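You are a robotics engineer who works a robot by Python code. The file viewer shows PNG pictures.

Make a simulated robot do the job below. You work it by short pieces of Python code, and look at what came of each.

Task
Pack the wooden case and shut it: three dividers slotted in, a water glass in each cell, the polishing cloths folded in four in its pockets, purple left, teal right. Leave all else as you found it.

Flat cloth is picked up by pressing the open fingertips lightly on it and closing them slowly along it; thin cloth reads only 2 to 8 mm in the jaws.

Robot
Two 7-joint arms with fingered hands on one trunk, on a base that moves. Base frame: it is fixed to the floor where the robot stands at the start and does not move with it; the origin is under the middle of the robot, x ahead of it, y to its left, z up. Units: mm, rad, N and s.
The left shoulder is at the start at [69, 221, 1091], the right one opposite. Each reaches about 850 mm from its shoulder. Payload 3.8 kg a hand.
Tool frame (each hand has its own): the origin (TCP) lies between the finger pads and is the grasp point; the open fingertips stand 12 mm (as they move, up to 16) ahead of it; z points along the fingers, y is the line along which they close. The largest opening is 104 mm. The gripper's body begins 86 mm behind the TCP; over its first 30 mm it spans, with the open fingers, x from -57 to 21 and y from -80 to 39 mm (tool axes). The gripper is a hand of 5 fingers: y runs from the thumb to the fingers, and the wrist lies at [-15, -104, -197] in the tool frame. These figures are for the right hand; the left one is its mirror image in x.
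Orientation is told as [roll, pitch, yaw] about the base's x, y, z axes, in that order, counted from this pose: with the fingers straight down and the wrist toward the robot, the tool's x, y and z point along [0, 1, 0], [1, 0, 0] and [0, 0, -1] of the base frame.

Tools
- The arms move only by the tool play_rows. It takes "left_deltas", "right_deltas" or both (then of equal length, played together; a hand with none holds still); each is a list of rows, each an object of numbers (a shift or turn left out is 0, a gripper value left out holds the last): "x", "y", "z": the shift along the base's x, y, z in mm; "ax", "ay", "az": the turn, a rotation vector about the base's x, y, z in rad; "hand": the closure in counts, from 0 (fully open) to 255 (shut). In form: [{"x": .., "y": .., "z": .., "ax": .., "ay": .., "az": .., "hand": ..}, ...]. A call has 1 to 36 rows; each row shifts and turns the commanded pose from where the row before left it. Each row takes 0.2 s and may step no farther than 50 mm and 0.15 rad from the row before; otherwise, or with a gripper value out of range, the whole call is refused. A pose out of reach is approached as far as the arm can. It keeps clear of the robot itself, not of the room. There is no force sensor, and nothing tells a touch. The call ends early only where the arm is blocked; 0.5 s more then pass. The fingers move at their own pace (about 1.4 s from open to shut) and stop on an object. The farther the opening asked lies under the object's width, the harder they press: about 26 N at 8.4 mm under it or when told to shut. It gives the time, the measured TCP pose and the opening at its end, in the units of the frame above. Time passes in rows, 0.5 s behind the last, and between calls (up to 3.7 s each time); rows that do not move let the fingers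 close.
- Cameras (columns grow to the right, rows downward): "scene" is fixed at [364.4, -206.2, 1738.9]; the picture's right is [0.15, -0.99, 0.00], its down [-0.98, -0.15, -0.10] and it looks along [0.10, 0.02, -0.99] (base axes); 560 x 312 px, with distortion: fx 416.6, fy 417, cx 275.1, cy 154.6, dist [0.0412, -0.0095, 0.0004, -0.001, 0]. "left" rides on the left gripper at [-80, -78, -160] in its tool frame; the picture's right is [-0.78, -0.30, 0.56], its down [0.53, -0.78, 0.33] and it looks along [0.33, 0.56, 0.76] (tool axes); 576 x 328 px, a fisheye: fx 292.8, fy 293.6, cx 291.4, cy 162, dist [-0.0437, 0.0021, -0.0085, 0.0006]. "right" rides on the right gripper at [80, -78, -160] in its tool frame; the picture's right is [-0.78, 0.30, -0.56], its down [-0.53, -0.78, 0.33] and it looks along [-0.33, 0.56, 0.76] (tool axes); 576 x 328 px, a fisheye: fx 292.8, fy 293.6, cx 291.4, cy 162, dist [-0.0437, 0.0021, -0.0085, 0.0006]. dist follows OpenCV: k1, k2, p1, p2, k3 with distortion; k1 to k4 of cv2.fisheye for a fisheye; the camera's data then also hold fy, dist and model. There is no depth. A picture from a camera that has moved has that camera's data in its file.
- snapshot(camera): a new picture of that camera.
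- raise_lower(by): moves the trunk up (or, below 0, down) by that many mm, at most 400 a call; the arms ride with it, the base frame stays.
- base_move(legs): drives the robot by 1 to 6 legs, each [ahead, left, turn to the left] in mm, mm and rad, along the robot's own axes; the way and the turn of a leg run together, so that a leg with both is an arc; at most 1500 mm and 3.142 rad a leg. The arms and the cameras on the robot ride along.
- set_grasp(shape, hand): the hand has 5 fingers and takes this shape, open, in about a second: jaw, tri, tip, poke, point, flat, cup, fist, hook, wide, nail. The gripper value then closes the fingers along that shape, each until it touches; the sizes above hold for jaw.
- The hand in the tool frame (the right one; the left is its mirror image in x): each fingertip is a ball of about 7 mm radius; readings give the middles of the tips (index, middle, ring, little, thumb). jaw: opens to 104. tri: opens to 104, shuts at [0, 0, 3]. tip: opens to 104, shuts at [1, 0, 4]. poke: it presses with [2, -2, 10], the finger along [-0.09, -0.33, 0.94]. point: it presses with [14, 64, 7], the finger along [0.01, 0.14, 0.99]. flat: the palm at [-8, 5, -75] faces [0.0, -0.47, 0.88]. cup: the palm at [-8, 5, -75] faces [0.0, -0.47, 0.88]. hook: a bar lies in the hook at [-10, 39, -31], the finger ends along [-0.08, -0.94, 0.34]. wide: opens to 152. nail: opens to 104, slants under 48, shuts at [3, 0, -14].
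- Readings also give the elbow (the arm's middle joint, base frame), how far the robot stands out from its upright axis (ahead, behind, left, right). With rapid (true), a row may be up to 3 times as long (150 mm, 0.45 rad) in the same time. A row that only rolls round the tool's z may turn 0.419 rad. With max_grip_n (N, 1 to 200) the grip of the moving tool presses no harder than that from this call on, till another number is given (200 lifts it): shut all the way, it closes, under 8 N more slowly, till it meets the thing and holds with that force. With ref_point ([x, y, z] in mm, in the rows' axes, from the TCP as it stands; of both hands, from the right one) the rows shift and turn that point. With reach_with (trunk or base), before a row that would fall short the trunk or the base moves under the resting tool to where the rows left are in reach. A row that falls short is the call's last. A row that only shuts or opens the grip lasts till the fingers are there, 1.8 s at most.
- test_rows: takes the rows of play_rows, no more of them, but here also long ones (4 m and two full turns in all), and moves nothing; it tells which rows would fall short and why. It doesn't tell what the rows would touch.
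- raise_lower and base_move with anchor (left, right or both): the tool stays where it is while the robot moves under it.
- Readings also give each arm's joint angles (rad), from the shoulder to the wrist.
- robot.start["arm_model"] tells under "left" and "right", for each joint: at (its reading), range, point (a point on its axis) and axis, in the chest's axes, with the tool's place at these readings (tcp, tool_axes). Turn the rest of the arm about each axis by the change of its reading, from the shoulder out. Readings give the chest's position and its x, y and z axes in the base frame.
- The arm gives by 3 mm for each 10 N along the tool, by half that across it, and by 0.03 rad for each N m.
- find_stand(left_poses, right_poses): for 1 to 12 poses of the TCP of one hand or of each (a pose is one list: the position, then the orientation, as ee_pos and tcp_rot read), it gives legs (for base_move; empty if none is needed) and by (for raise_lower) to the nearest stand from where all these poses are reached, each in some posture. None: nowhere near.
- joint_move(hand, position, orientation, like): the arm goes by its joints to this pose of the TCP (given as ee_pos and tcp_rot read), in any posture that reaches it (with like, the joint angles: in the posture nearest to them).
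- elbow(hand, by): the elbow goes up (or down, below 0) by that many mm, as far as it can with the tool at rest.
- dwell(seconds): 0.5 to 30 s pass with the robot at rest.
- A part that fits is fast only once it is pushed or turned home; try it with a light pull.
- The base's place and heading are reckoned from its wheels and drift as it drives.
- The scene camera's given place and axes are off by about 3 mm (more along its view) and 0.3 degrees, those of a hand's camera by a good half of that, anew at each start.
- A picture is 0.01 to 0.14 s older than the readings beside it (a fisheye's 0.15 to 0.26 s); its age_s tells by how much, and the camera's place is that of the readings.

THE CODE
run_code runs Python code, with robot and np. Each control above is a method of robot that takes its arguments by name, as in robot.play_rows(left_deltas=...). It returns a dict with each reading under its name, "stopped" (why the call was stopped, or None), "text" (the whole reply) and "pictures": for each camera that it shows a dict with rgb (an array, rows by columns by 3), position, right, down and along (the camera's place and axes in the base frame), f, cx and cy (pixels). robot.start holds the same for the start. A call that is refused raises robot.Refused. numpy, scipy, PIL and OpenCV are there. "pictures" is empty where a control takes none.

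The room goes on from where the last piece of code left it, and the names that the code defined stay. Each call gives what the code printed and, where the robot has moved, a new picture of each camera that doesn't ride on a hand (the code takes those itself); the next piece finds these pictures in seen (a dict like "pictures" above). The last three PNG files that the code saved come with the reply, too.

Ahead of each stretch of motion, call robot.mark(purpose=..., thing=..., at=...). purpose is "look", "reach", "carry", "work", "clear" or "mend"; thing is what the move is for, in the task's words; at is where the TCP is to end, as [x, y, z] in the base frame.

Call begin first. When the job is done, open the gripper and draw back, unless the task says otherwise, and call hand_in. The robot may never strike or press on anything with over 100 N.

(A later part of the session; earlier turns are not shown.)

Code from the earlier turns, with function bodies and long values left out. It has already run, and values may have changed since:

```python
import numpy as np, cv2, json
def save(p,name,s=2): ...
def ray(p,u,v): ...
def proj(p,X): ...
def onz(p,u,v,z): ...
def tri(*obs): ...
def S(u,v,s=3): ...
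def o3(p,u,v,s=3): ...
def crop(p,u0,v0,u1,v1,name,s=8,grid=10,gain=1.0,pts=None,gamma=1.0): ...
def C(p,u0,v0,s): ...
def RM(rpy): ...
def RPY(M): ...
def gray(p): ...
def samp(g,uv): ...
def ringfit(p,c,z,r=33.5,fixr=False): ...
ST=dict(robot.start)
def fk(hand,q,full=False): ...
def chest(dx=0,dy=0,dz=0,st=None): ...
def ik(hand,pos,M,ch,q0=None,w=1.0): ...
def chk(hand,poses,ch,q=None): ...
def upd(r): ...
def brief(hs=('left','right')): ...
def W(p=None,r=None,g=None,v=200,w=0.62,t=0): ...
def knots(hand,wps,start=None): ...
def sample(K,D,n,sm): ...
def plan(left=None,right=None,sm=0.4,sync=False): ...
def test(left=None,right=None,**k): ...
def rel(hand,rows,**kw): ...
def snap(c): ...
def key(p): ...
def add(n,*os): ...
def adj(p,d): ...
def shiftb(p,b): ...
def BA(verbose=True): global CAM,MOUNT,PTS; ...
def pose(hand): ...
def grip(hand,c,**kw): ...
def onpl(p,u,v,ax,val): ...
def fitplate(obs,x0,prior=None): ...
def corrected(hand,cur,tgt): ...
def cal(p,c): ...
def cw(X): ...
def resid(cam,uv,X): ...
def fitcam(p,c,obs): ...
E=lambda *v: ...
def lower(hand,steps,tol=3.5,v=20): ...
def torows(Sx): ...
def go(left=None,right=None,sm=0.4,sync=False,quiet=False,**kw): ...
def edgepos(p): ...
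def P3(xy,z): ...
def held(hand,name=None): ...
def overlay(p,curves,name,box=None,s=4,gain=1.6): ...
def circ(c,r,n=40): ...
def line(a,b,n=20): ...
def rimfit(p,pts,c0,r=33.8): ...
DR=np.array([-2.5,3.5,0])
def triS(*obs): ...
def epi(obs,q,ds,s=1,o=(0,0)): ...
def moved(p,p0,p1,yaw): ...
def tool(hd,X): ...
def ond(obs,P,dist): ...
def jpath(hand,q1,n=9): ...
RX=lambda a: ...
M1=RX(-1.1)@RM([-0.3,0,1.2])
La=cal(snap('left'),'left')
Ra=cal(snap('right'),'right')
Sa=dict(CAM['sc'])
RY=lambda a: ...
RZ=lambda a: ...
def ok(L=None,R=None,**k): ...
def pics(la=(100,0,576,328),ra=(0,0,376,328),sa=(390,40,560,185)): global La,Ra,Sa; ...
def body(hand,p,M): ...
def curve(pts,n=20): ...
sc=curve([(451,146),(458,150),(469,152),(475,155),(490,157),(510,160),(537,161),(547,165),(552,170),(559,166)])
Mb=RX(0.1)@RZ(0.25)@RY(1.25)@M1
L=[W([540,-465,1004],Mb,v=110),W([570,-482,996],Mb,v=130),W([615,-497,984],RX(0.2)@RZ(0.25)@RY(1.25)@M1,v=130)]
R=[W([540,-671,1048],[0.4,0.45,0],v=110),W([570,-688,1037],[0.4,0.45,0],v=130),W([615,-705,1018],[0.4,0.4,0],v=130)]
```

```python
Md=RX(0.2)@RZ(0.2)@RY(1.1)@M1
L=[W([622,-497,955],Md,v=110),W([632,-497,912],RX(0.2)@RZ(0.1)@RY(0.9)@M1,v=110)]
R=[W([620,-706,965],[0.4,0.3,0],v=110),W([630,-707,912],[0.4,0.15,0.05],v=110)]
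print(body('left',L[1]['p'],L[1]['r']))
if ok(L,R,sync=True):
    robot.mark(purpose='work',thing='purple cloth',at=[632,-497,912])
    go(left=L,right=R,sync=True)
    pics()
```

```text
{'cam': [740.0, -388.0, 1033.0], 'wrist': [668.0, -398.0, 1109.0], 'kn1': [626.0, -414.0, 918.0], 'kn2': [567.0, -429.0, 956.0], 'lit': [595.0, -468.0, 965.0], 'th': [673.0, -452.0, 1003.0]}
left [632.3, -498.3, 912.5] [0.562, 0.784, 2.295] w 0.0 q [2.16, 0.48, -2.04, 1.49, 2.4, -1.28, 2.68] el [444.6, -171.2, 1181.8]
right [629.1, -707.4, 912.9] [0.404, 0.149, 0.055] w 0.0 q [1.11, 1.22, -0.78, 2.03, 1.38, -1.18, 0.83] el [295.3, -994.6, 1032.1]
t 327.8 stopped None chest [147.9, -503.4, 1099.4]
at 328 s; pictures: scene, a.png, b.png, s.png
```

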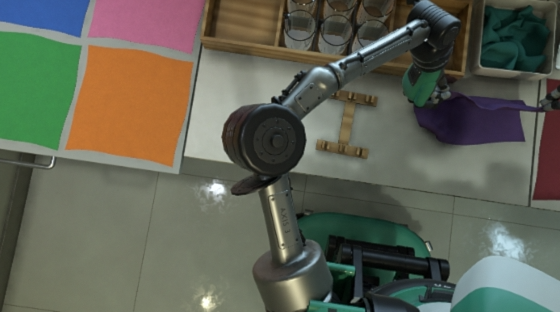

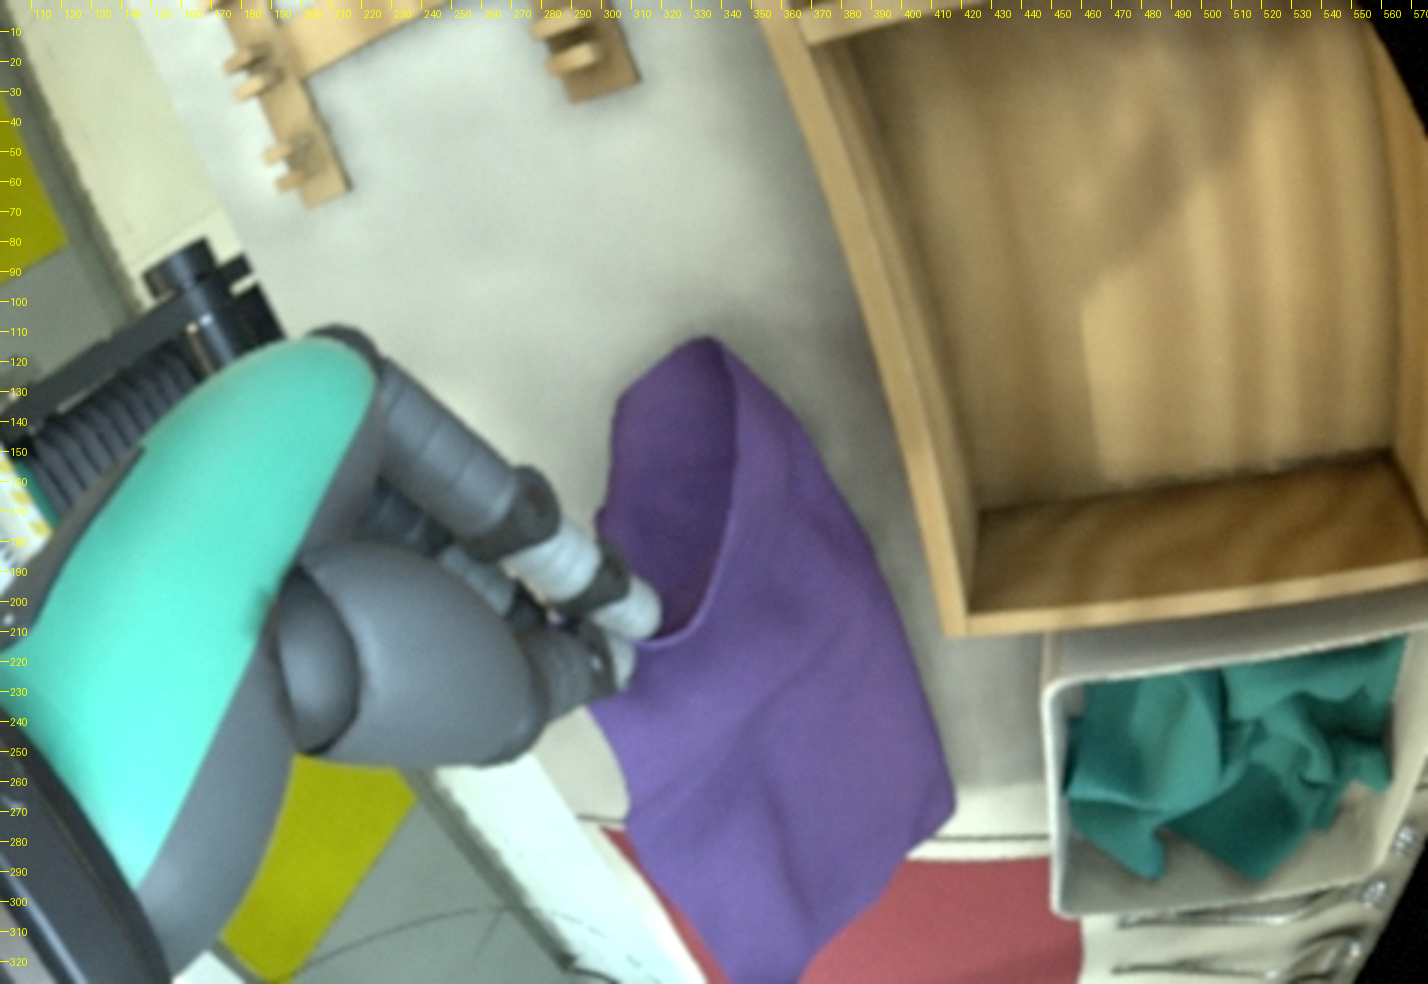

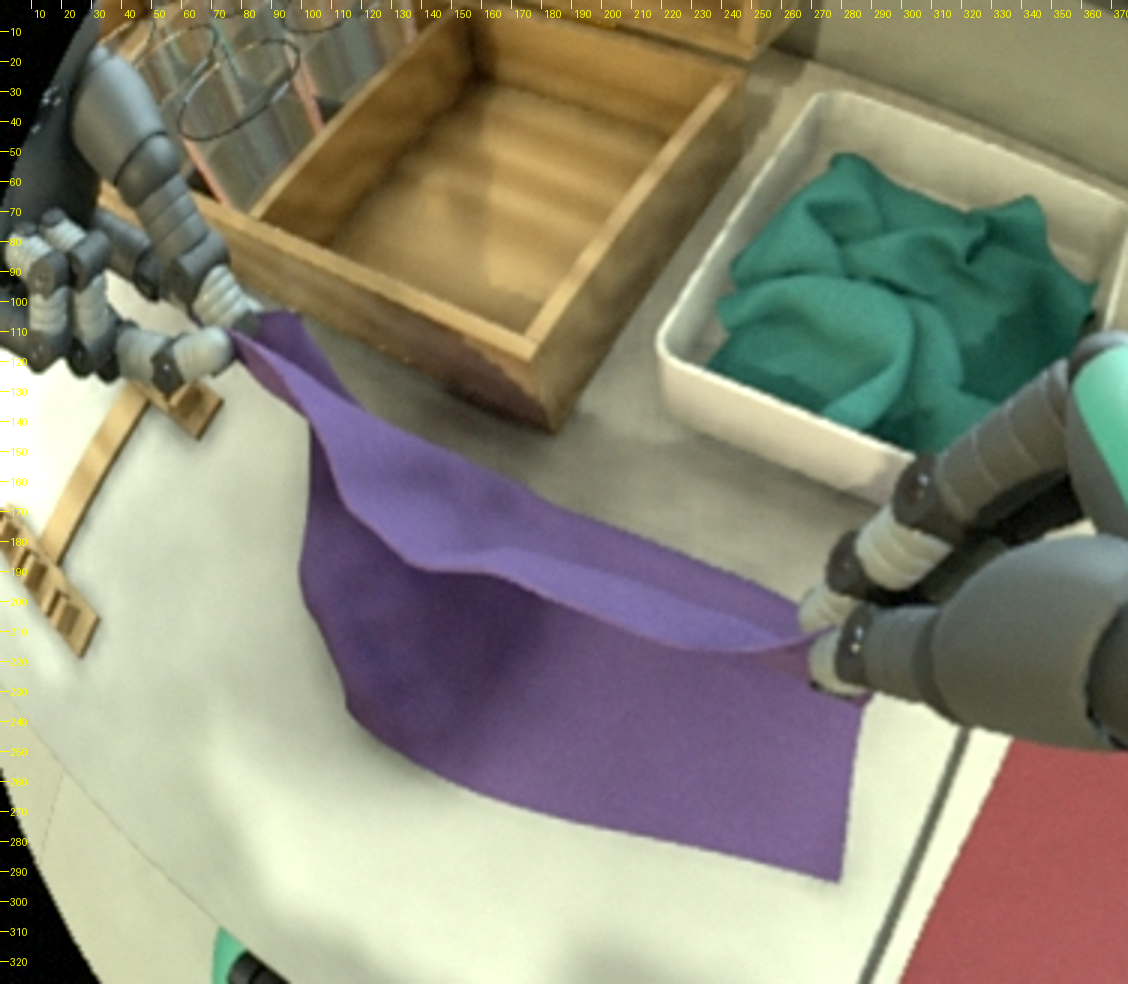

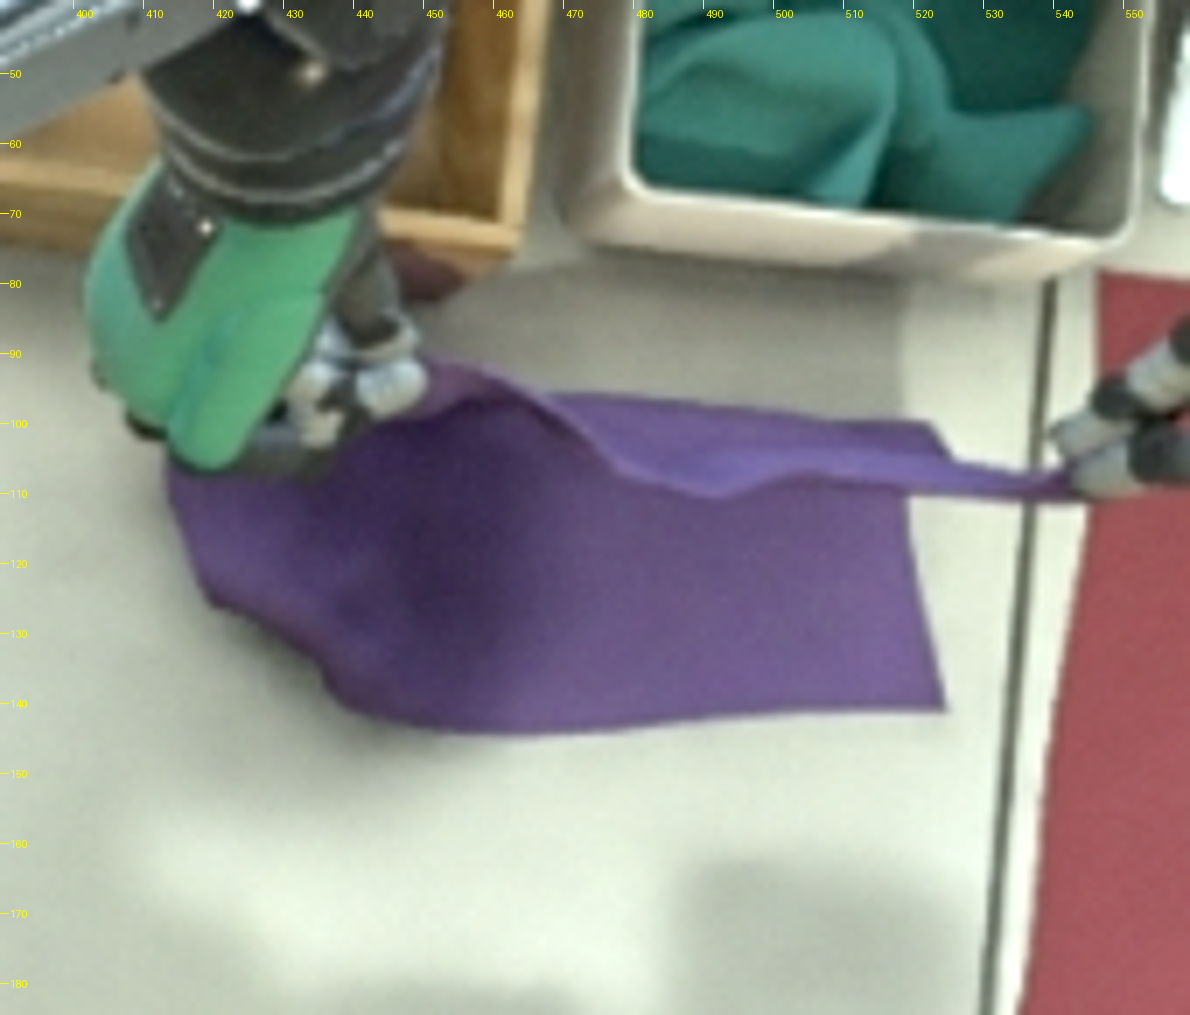

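```python
brief()
for u,v in [(524.5,141),(500,141),(480,143),(460,144),(445,142.5),(436,137),(419,125),(413,108),(519,110),(522,100),(470,96)]:
    print((u,v),(onz(Sa,u,v,778)+DR).round(1),(onz(Sa,u,v,790)+DR).round(1))
print('right corner',triS((Sa,524.5,141),(Ra,280,294)))
print('left foldpt',triS((Sa,419,125),(La,306,132)))
print('right belly',triS((Sa,522,100),(La,418,270)))
print('left belly',onz(La,336,112,790).round(0),onz(La,336,112,800).round(0),triS((La,336,112),(Sa,413,105)))
```

```text
left [632.3, -498.3, 912.5] [0.562, 0.784, 2.295] w 0.0 q [2.16, 0.48, -2.04, 1.49, 2.4, -1.28, 2.68] el [444.6, -171.2, 1181.8]
right [629.1, -707.4, 912.9] [0.404, 0.149, 0.055] w 0.0 q [1.11, 1.22, -0.78, 2.03, 1.38, -1.18, 0.83] el [295.3, -994.6, 1032.1]
t 327.8 stopped None chest [147.9, -503.4, 1099.4]
(524.5, 141) [ 579.3 -740.7  778. ] [ 576.6 -734.   790. ]
(500, 141) [ 571.1 -686.5  778. ] [ 568.6 -680.5  790. ]
(480, 143) [ 559.8 -642.6  778. ] [ 557.4 -637.1  790. ]
(460, 144) [ 550.8 -598.2  778. ] [ 548.5 -593.3  790. ]
(445, 142.5) [ 549.2 -564.1  778. ] [ 546.9 -559.7  790. ]
(436, 137) [ 558.8 -542.5  778. ] [ 556.4 -538.3  790. ]
(419, 125) [ 581.  -500.8  778. ] [ 578.3 -497.1  790. ]
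(413, 108) [ 618.8 -482.4  778. ] [ 615.6 -478.9  790. ]
(519, 110) [ 649.3 -721.8  778. ] [ 645.8 -715.3  790. ]
(522, 100) [ 673.7 -726.2  778. ] [ 669.8 -719.7  790. ]
(470, 96) [ 666.1 -608.6  778. ] [ 662.3 -603.6  790. ]
right corner (array([ 579.7, -742.3,  775.2]), [0.2, 0.2])
left foldpt (array([ 580.1, -500.2,  782.8]), [0.9, 0.9])
right belly (array([ 670. , -718.7,  794.6]), [1.9, 1.9])
left belly [ 625. -483.  790.] [ 630. -479.  800.] (array([ 623.9, -481.5,  786.9]), [2.5, 2.5])
at 328 s; pictures: none, as the robot has not moved
```

```python
pL=[556,-513,813]; pR=[596,-723,806]
for rr in ([0,0.87,2.55],[0.05,0.85,2.3],[0.1,0.8,2.1],[0.1,0.8,1.9]):
    L=[W([592,-505,882],[0.35,0.8,rr[2]*0.5+1.15],v=110),W(pL,rr,v=90)]
    R=[W([612,-716,878],[0.4,-0.15,0.12],v=110),W(pR,[0.4,-0.5,0.25],v=90)]
    print(rr,ok(L,R,sync=True),body('left',pL,RM(rr)))
    chk('left',[pL+rr],chest())
print(body('right',pR,RM([0.4,-0.5,0.25])), np.linalg.norm(np.array(pL)-pR))
print(RM([0.4,-0.5,0.25]).round(2))
```

```text
['left hand would fall short: row 5, 6, 7, 8, 9 (row 5: joint 3, 7 at its end (1 is at the shoulder); short by 4.0 mm and 0.017 rad; another posture of the arm reaches the last pose; with reach_with the robot looks for a place from which the rows are in reach)', 'left fingertips at the last pose, as now bent (base frame): [[562.0, -506.0, 807.0], [552.0, -525.0, 812.0], [503.0, -508.0, 859.0], [493.0, -516.0, 863.0], [559.0, -516.0, 813.0]]']
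[0, 0.87, 2.55] False {'cam': [541.0, -406.0, 976.0], 'wrist': [478.0, -479.0, 1020.0], 'kn1': [497.0, -456.0, 826.0], 'kn2': [456.0, -512.0, 838.0], 'lit': [499.0, -529.0, 852.0], 'th': [539.0, -484.0, 917.0]}
left [556.0, -513.0, 813.0, 0.0, 0.87, 2.55] err 31.7 0.326 marg 0.0 [ 2.61  0.02 -2.57  1.98  2.86 -0.46  3.  ] [ 401. -290. 1291.]
['left hand would fall short: row 7, 8, 9 (row 7: joint 3, 7 at its end (1 is at the shoulder); short by 16.0 mm and 0.07 rad; another posture of the arm reaches the last pose; with reach_with the robot looks for a place from which the rows are in reach)', 'left fingertips at the last pose, as now bent (base frame): [[563.0, -508.0, 806.0], [549.0, -524.0, 813.0], [508.0, -493.0, 861.0], [497.0, -498.0, 865.0], [559.0, -517.0, 813.0]]']
[0.05, 0.85, 2.3] False {'cam': [578.0, -406.0, 974.0], 'wrist': [499.0, -457.0, 1021.0], 'kn1': [517.0, -441.0, 827.0], 'kn2': [461.0, -483.0, 841.0], 'lit': [498.0, -512.0, 854.0], 'th': [552.0, -480.0, 917.0]}
left [556.0, -513.0, 813.0, 0.05, 0.85, 2.3] err 13.6 0.152 marg 0.0 [ 2.57  0.07 -2.57  1.98  2.65 -0.49  3.  ] [ 409. -278. 1282.]
[0.1, 0.8, 2.1] True {'cam': [611.0, -418.0, 974.0], 'wrist': [525.0, -451.0, 1025.0], 'kn1': [535.0, -434.0, 830.0], 'kn2': [473.0, -463.0, 847.0], 'lit': [502.0, -499.0, 858.0], 'th': [566.0, -482.0, 917.0]}
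left [556.0, -513.0, 813.0, 0.1, 0.8, 2.1] err 0.1 0.002 marg 0.0 [ 2.56  0.08 -2.57  2.    2.47 -0.48  3.  ] [ 412. -274. 1279.]
[0.1, 0.8, 1.9] True {'cam': [629.0, -431.0, 974.0], 'wrist': [538.0, -446.0, 1025.0], 'kn1': [551.0, -432.0, 830.0], 'kn2': [484.0, -447.0, 847.0], 'lit': [506.0, -489.0, 858.0], 'th': [572.0, -485.0, 917.0]}
left [556.0, -513.0, 813.0, 0.1, 0.8, 1.9] err 0.0 0.0 marg 0.08 [ 2.44  0.23 -2.47  1.97  2.24 -0.63  2.92] [ 428. -233. 1251.]
{'cam': [444.0, -750.0, 925.0], 'wrist': [448.0, -854.0, 910.0], 'kn1': [602.0, -735.0, 888.0], 'kn2': [622.0, -801.0, 869.0], 'lit': [592.0, -789.0, 833.0], 'th': [509.0, -767.0, 855.0]} 213.89015872638927
[[-0.41  0.85  0.33]
 [ 0.85  0.22  0.49]
 [ 0.34  0.48 -0.81]]
at 328 s; pictures: scene
```

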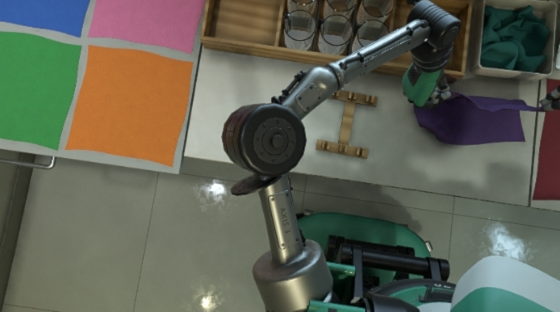

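```python
rr=[0.1,0.8,1.95]
L=[W([592,-505,882],[0.35,0.8,2.12],v=110),W(pL,rr,v=90)]
R=[W([612,-716,878],[0.4,-0.15,0.12],v=110),W(pR,[0.4,-0.5,0.25],v=90)]
if ok(L,R,sync=True):
    robot.mark(purpose='work',thing='purple cloth',at=pL)
    go(left=L,right=R,sync=True)
    pics(la=(150,60,576,328),ra=(0,40,376,328),sa=(390,70,560,185))
```

```text
left [557.1, -512.4, 813.5] [0.096, 0.799, 1.948] w 0.0 q [2.44, 0.24, -2.45, 1.98, 2.2, -0.63, 3.01] el [426.4, -231.4, 1249.6]
right [596.1, -723.5, 807.3] [0.401, -0.499, 0.25] w 0.0 q [-0.31, 1.09, 0.11, 2.18, 1.34, -0.28, -0.01] el [147.1, -984.4, 962.4]
t 331.5 stopped None chest [147.8, -503.2, 1099.0]
at 331 s; pictures: scene, a.png, b.png, s.png
```

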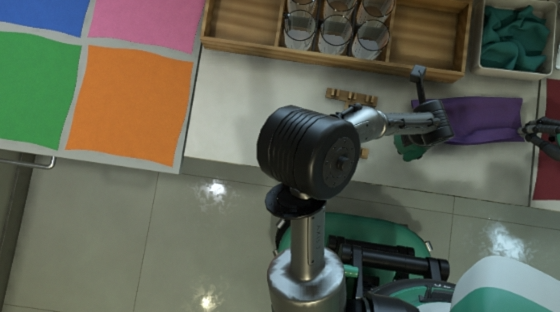

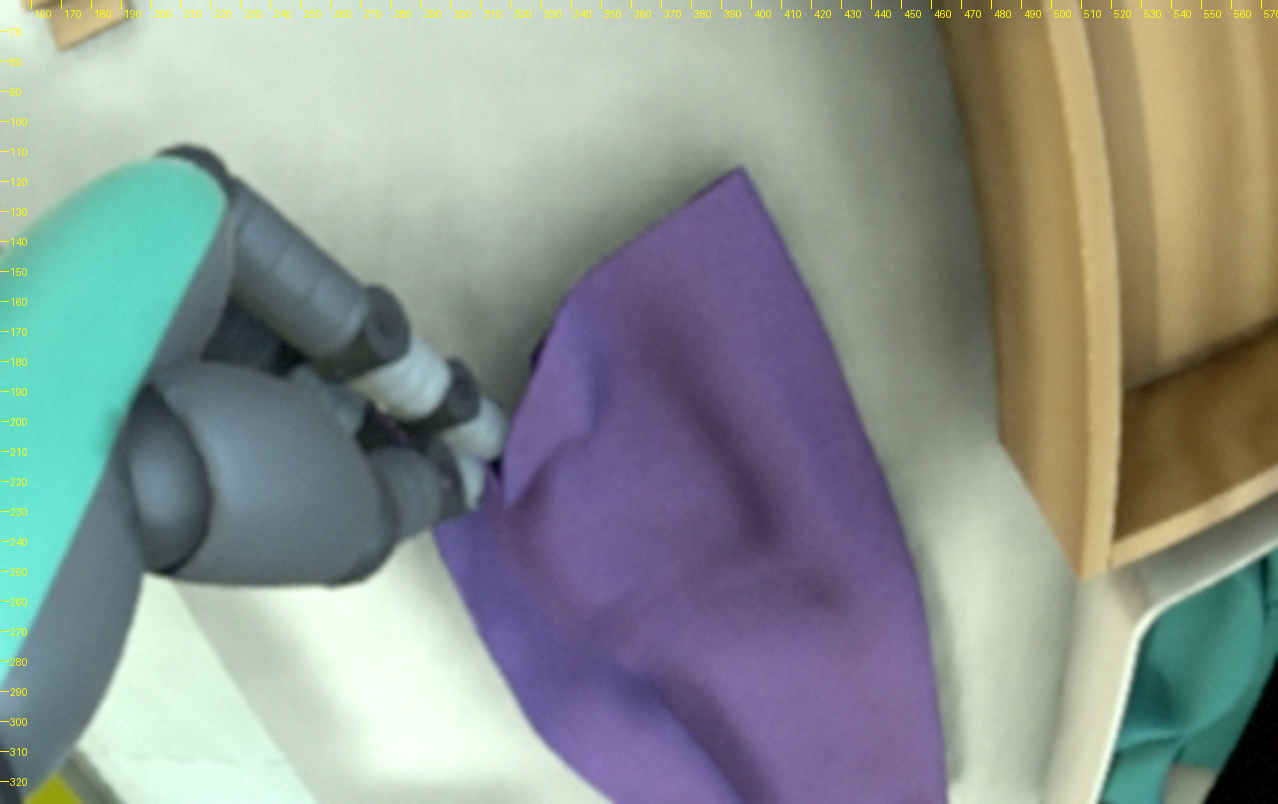

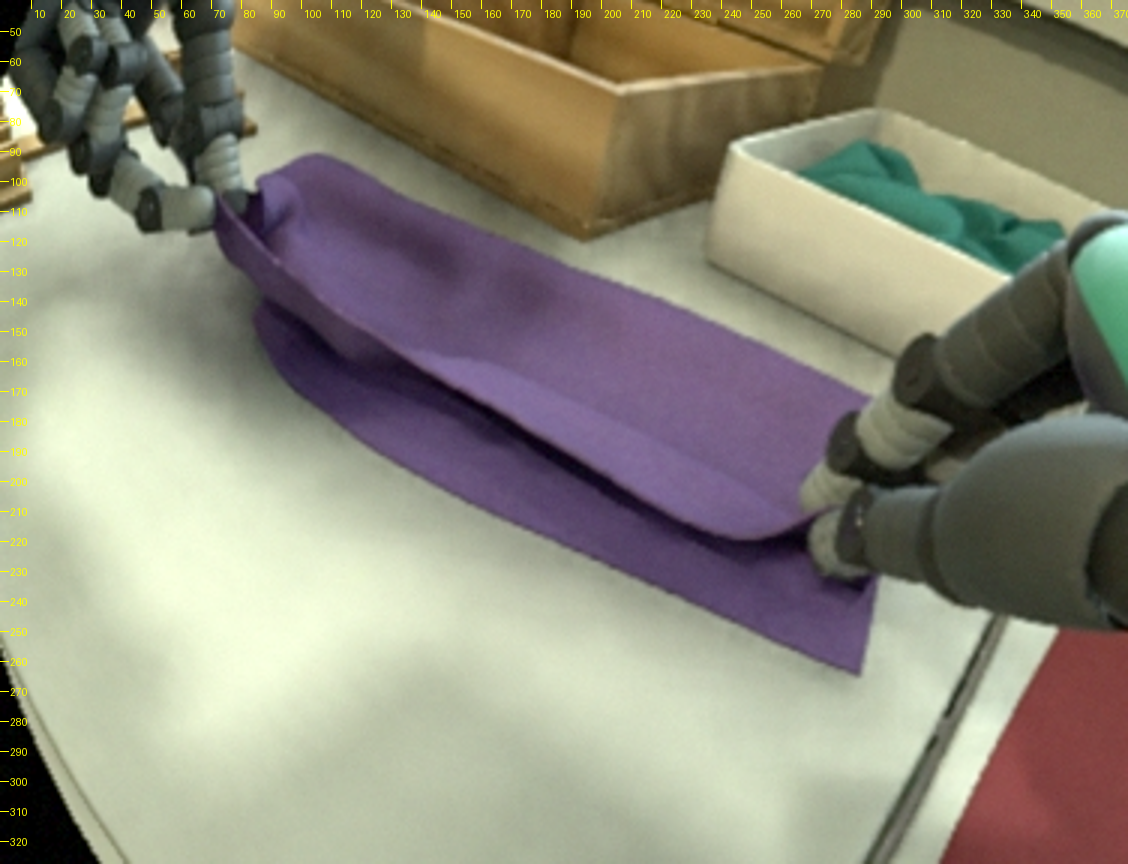

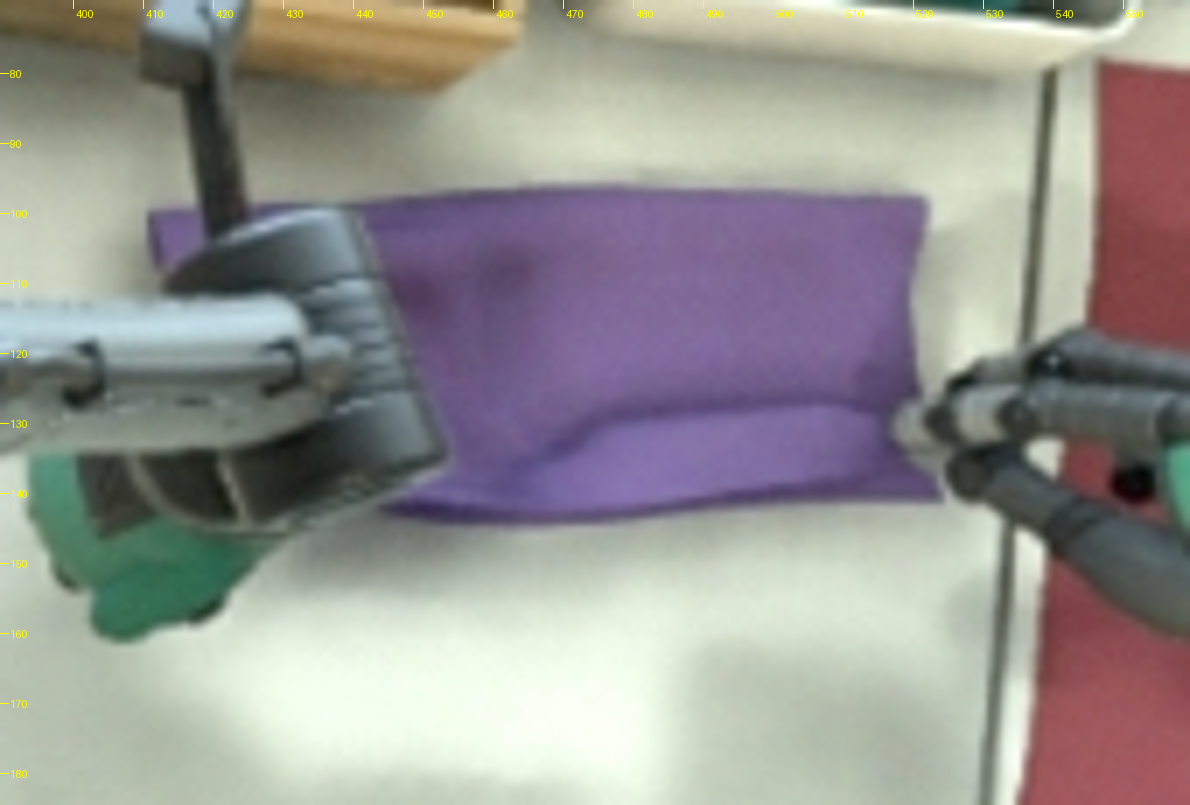

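```python
def match(A,pts,B,cv):
    out=[]
    for u,v in pts:
        rs=[(sum(triS((A,u,v),(B,a,b))[1]),i) for i,(a,b) in enumerate(cv)]
        e,i=min(rs); X=triS((A,u,v),(B,*cv[i]))[0]; out.append(X)
        print((u,v),X.round(0),round(e,1),cv[i].round(0))
    return np.array(out)
print('fold L',triS((La,397,116),(Sa,411,100)), triS((La,397,116),(Ra,104,92)))
print('fold R',triS((Sa,522,98),(Ra,290,172)))
print('corner R',triS((Sa,524,141),(Ra,286,264.5)))
crop(Sa,430,90,530,150,'s.png',12,gain=2.0,gamma=0.8)
crop(Ra,60,80,310,280,'b.png',5,gain=2.0,gamma=0.8)
for u,v in [(411,100),(440,98.5),(470,96),(500,97),(522,98)]: print((onz(Sa,u,v,788)+DR).round(0))
for u,v in [(445,142.5),(465,144),(490,142.5),(524,141)]: print((onz(Sa,u,v,777)+DR).round(0))
```

```text
fold L (array([ 636.7, -476.3,  778.7]), [0.9, 0.9]) (array([ 629.6, -469.6,  794.7]), [6.9, 6.9])
fold R (array([ 665.3, -704.9,  802.1]), [7.9, 7.9])
corner R (array([ 579.3, -739.2,  780. ]), [0.8, 0.8])
[ 634. -473.  788.]
[ 647. -538.  788.]
[ 663. -604.  788.]
[ 670. -671.  788.]
[ 675. -720.  788.]
[ 549. -565.  777.]
[ 553. -610.  777.]
[ 565. -665.  777.]
[ 579. -740.  777.]
at 331 s; pictures: s.png, b.png
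```

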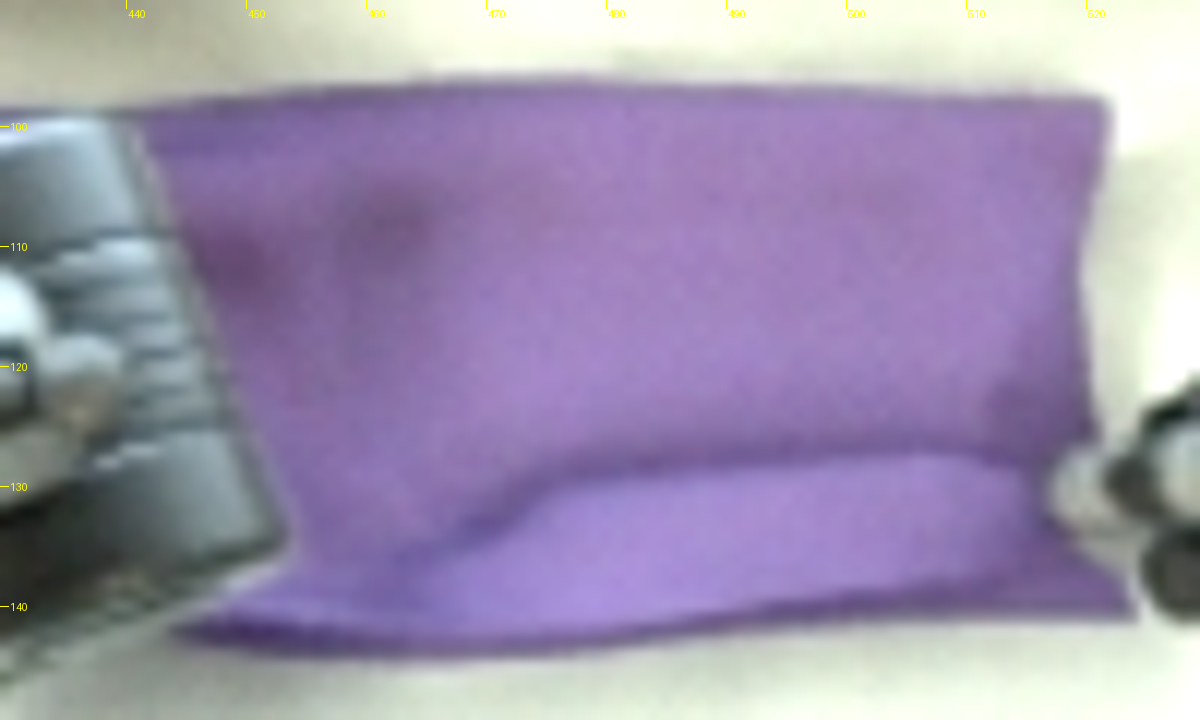

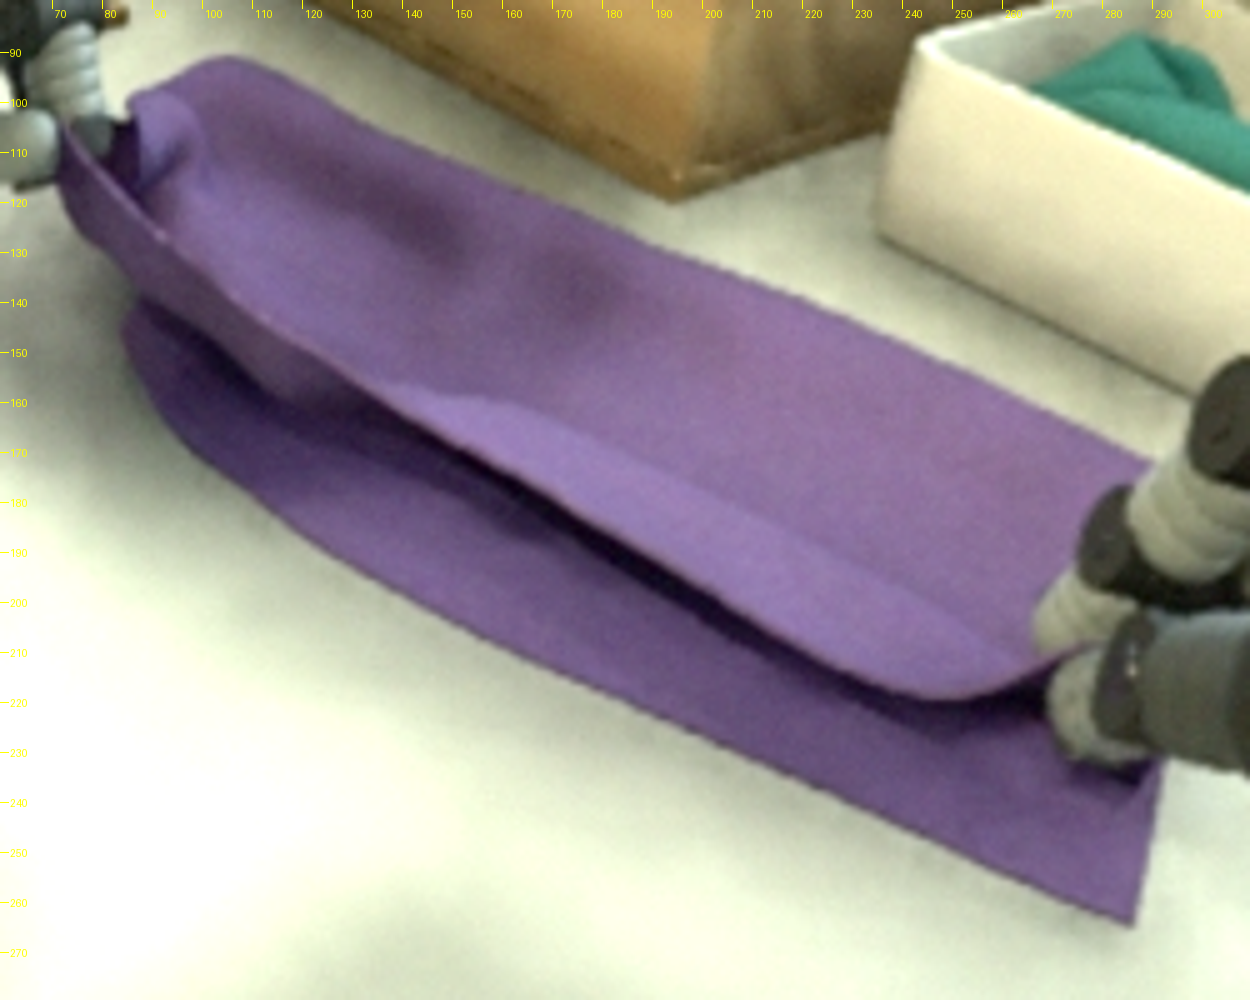

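```python
rc=curve([(72,103),(83,118),(92,127),(110,143),(130,156),(150,168),(175,183),(200,197),(225,212),(247,219),(262,216),(277,208)])
E=match(Sa,[(447,139.5),(455,140),(465,142),(478,141.5),(490,139.5),(505,138.5),(514,136.5)],Ra,rc)
rc2=curve([(135,156),(150,158),(165,162),(200,180),(235,196),(260,210)])
V=match(Sa,[(473,129.5),(490,128),(505,127)],Ra,rc2)
rc3=curve([(104,91),(130,104),(170,121),(215,139),(255,156),(290,172)])
F=match(Sa,[(440,99.5),(470,97),(500,98),(515,98.5)],Ra,rc3)
```

```text
(447, 139.5) [ 550. -554.  814.] 0.0 [ 86. 121.]
(455, 140) [ 552. -573.  811.] 0.2 [ 98. 133.]
(465, 142) [ 550. -595.  812.] 0.2 [111. 144.]
(478, 141.5) [ 556. -624.  810.] 0.0 [140. 162.]
(490, 139.5) [ 566. -652.  804.] 0.2 [176. 184.]
(505, 138.5) [ 574. -686.  799.] 0.0 [221. 210.]
(514, 136.5) [ 581. -705.  800.] 0.2 [251. 218.]
(473, 129.5) [ 585. -616.  795.] 0.0 [160. 161.]
(490, 128) [ 594. -654.  794.] 0.2 [202. 181.]
(505, 127) [ 601. -687.  793.] 0.2 [241. 200.]
(440, 99.5) [ 645. -538.  789.] 0.6 [152. 113.]
(470, 97) [ 660. -604.  790.] 0.8 [204. 134.]
(500, 98) [ 666. -669.  793.] 0.4 [262. 159.]
(515, 98.5) [ 668. -699.  796.] 3.6 [290. 172.]
at 331 s; pictures: none, as the robot has not moved
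```

```python
L=[W([557,-512,817],rr,g=205,t=0.6),W([545,-488,832],rr,g=200,v=70),W([550,-470,880],[0.05,0.5,1.6],g=180,v=150)]
R=[W([596,-723,809],[0.4,-0.5,0.25],g=195,t=0.6),W([575,-742,826],[0.4,-0.5,0.25],g=190,v=70),W([560,-760,875],[0.35,-0.35,0.2],g=170,v=150)]
L2=[W([575,-480,905],[0,0.15,0.3],g=150,w=0.7),W([585,-490,890],[0,0,-1.37],g=130,w=0.7)]
print(ok(L,R,sync=True), ok(L+L2,None))
```

```text
True True
at 331 s; pictures: scene
```

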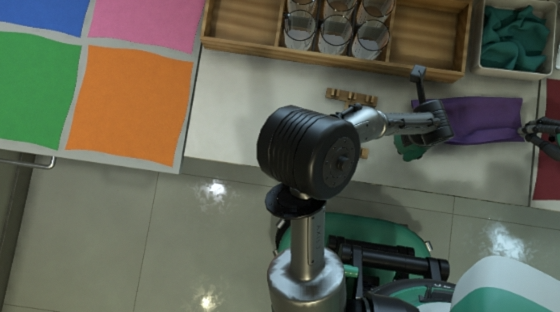

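```python
robot.mark(purpose='clear',thing='purple cloth',at=[585,-490,890])
go(left=L+L2,right=R)
pics(la=(100,0,576,328),ra=(0,40,376,328),sa=(390,70,560,185))
```

```text
left [584.1, -491.2, 892.7] [0.001, -0.003, -1.37] w 49.7 q [2.12, 0.72, -1.97, 1.92, 1.99, -0.71, -0.37] el [414.3, -110.3, 1159.4]
right [559.1, -758.2, 876.7] [0.349, -0.351, 0.2] w 34.3 q [-0.58, 1.04, 0.64, 2.38, 1.28, -0.65, 0.24] el [108.8, -983.9, 981.2]
t 339.8 stopped None chest [148.8, -502.8, 1100.8]
at 340 s; pictures: scene, a.png, b.png, s.png
```

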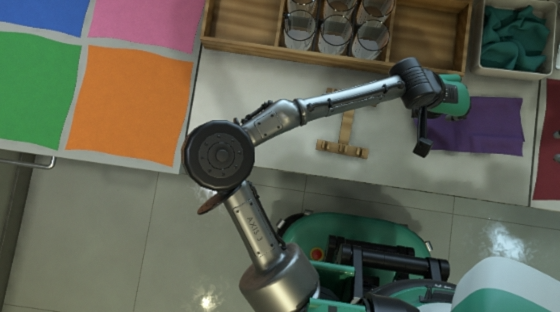

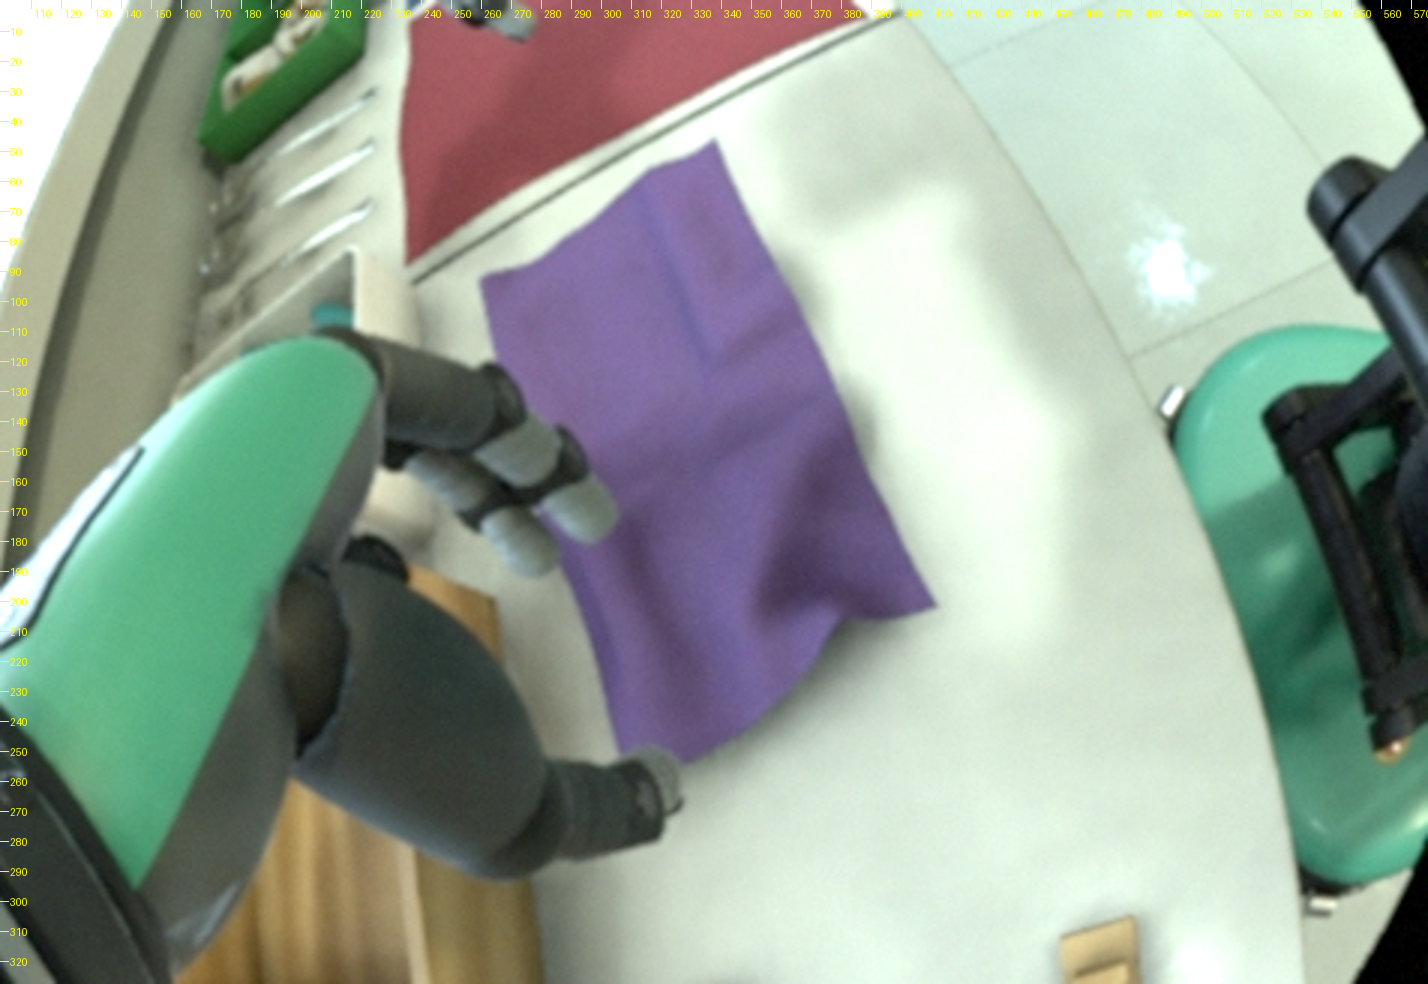

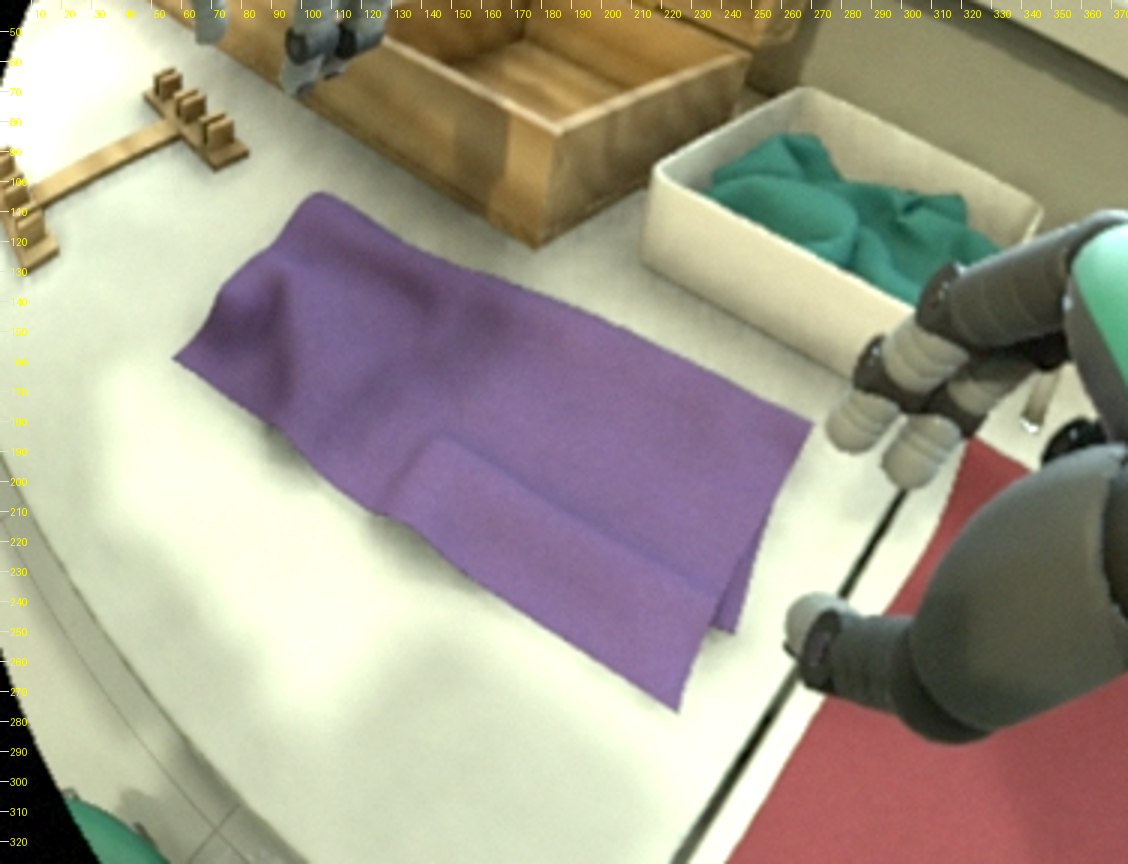

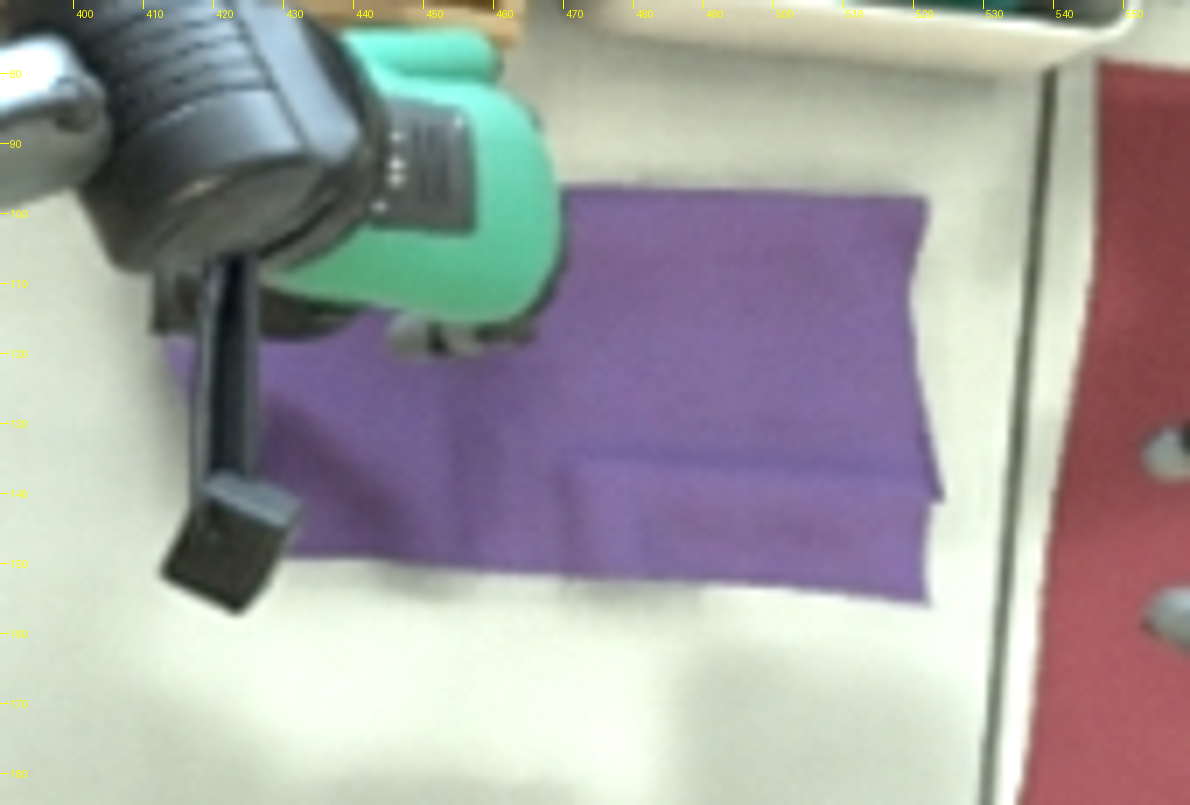

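```python
print('top corner L',triS((La,412,201),(Ra,57,159)))
print('top corner R',triS((La,338,46),(Ra,226,277),(Sa,522,156)))
print('bot corner R',triS((Ra,245,250.5),(Sa,524,141)))
print('fold R',triS((La,260,92),(Ra,270,181),(Sa,522,98)))
rc=curve([(57,159),(66,150),(73,136),(84,127),(92,121),(99,108),(105,103)])
E=match(La,[(395,205),(381,207),(373,218),(360,233),(345,246),(328,254)],Ra,rc)
for p in [(395,205),(381,207),(373,218),(360,233),(345,246),(328,254),(305,248)]: print(p,onz(La,*p,782).round(0),onz(La,*p,795).round(0))
crop(La,280,150,430,280,'a.png',8,gain=1.9,gamma=0.8)
```

```text
top corner L (array([ 524.1, -505.2,  779.8]), [0.1, 0.1])
top corner R (array([ 544.6, -739.2,  779.8]), [0.8, 1.6, 1.8])
bot corner R (array([ 580.1, -739.5,  780.5]), [1.8, 1.8])
fold R (array([ 672.1, -719. ,  794.3]), [1.8, 0.5, 2.2])
(395, 205) [ 540. -506.  785.] 0.0 [ 66. 149.]
(381, 207) [ 551. -506.  796.] 0.4 [ 72. 138.]
(373, 218) [ 562. -499.  793.] 0.2 [ 76. 133.]
(360, 233) [ 579. -490.  788.] 0.4 [ 83. 127.]
(345, 246) [ 599. -483.  785.] 0.2 [ 92. 121.]
(328, 254) [ 614. -478.  794.] 0.4 [ 98. 109.]
(395, 205) [ 541. -507.  782.] [ 538. -503.  795.]
(381, 207) [ 555. -510.  782.] [ 552. -506.  795.]
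(373, 218) [ 565. -502.  782.] [ 562. -499.  795.]
(360, 233) [ 582. -492.  782.] [ 577. -489.  795.]
(345, 246) [ 600. -484.  782.] [ 595. -481.  795.]
(328, 254) [ 620. -480.  782.] [ 614. -478.  795.]
(305, 248) [ 645. -493.  782.] [ 638. -490.  795.]
at 340 s; pictures: a.png
```

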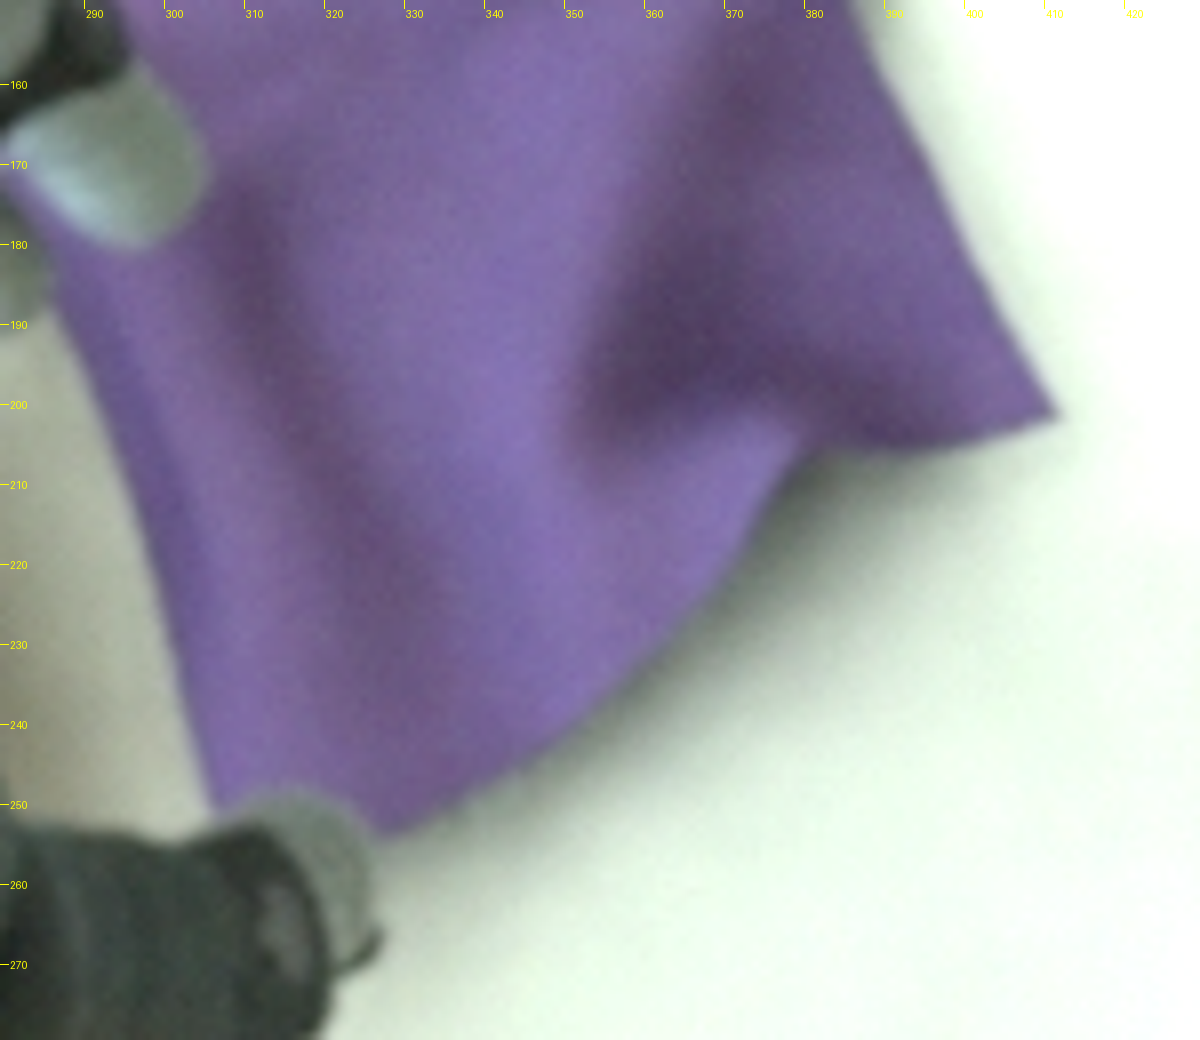

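```python
oL=[0,-0.06,-1.37]
L=[W([600,-511,806],oL,g=130,v=140),W([600.5,-511.5,790.5],oL,g=130,v=35)]
R=[W([585,-890,915],[0.4,-0.25,0.25],g=170,v=160)]
if ok(L,R):
    robot.mark(purpose='reach',thing='purple cloth',at=[600.5,-511.5,790.5])
    go(left=L,right=R,max_grip_n=15)
    pics(la=(200,100,440,328),ra=(0,40,376,328),sa=(390,70,560,185))
    crop(La,220,120,420,328,'a.png',5,gain=1.9,gamma=0.8)
    print(ST['left_fingertips'])
```

```text
left [601.3, -512.8, 793.4] [0.002, -0.05, -1.371] w 50.8 q [1.91, 0.61, -2.03, 1.79, 1.9, -0.52, -0.44] el [438.1, -135.3, 1110.7]
right [584.9, -889.7, 915.5] [0.395, -0.25, 0.248] w 34.3 q [-0.44, 1.14, 0.81, 1.93, 1.86, -0.99, -0.23] el [142.6, -996.4, 997.7]
t 341.9 stopped None chest [149.0, -503.3, 1098.7]
[[-9.2, 32.2, 4.2], [9.0, 32.4, 4.1], [24.8, -7.3, -55.5], [35.0, -7.8, -62.1], [0.3, -34.3, 2.8]]
at 342 s; pictures: scene, b.png, s.png, a.png
```

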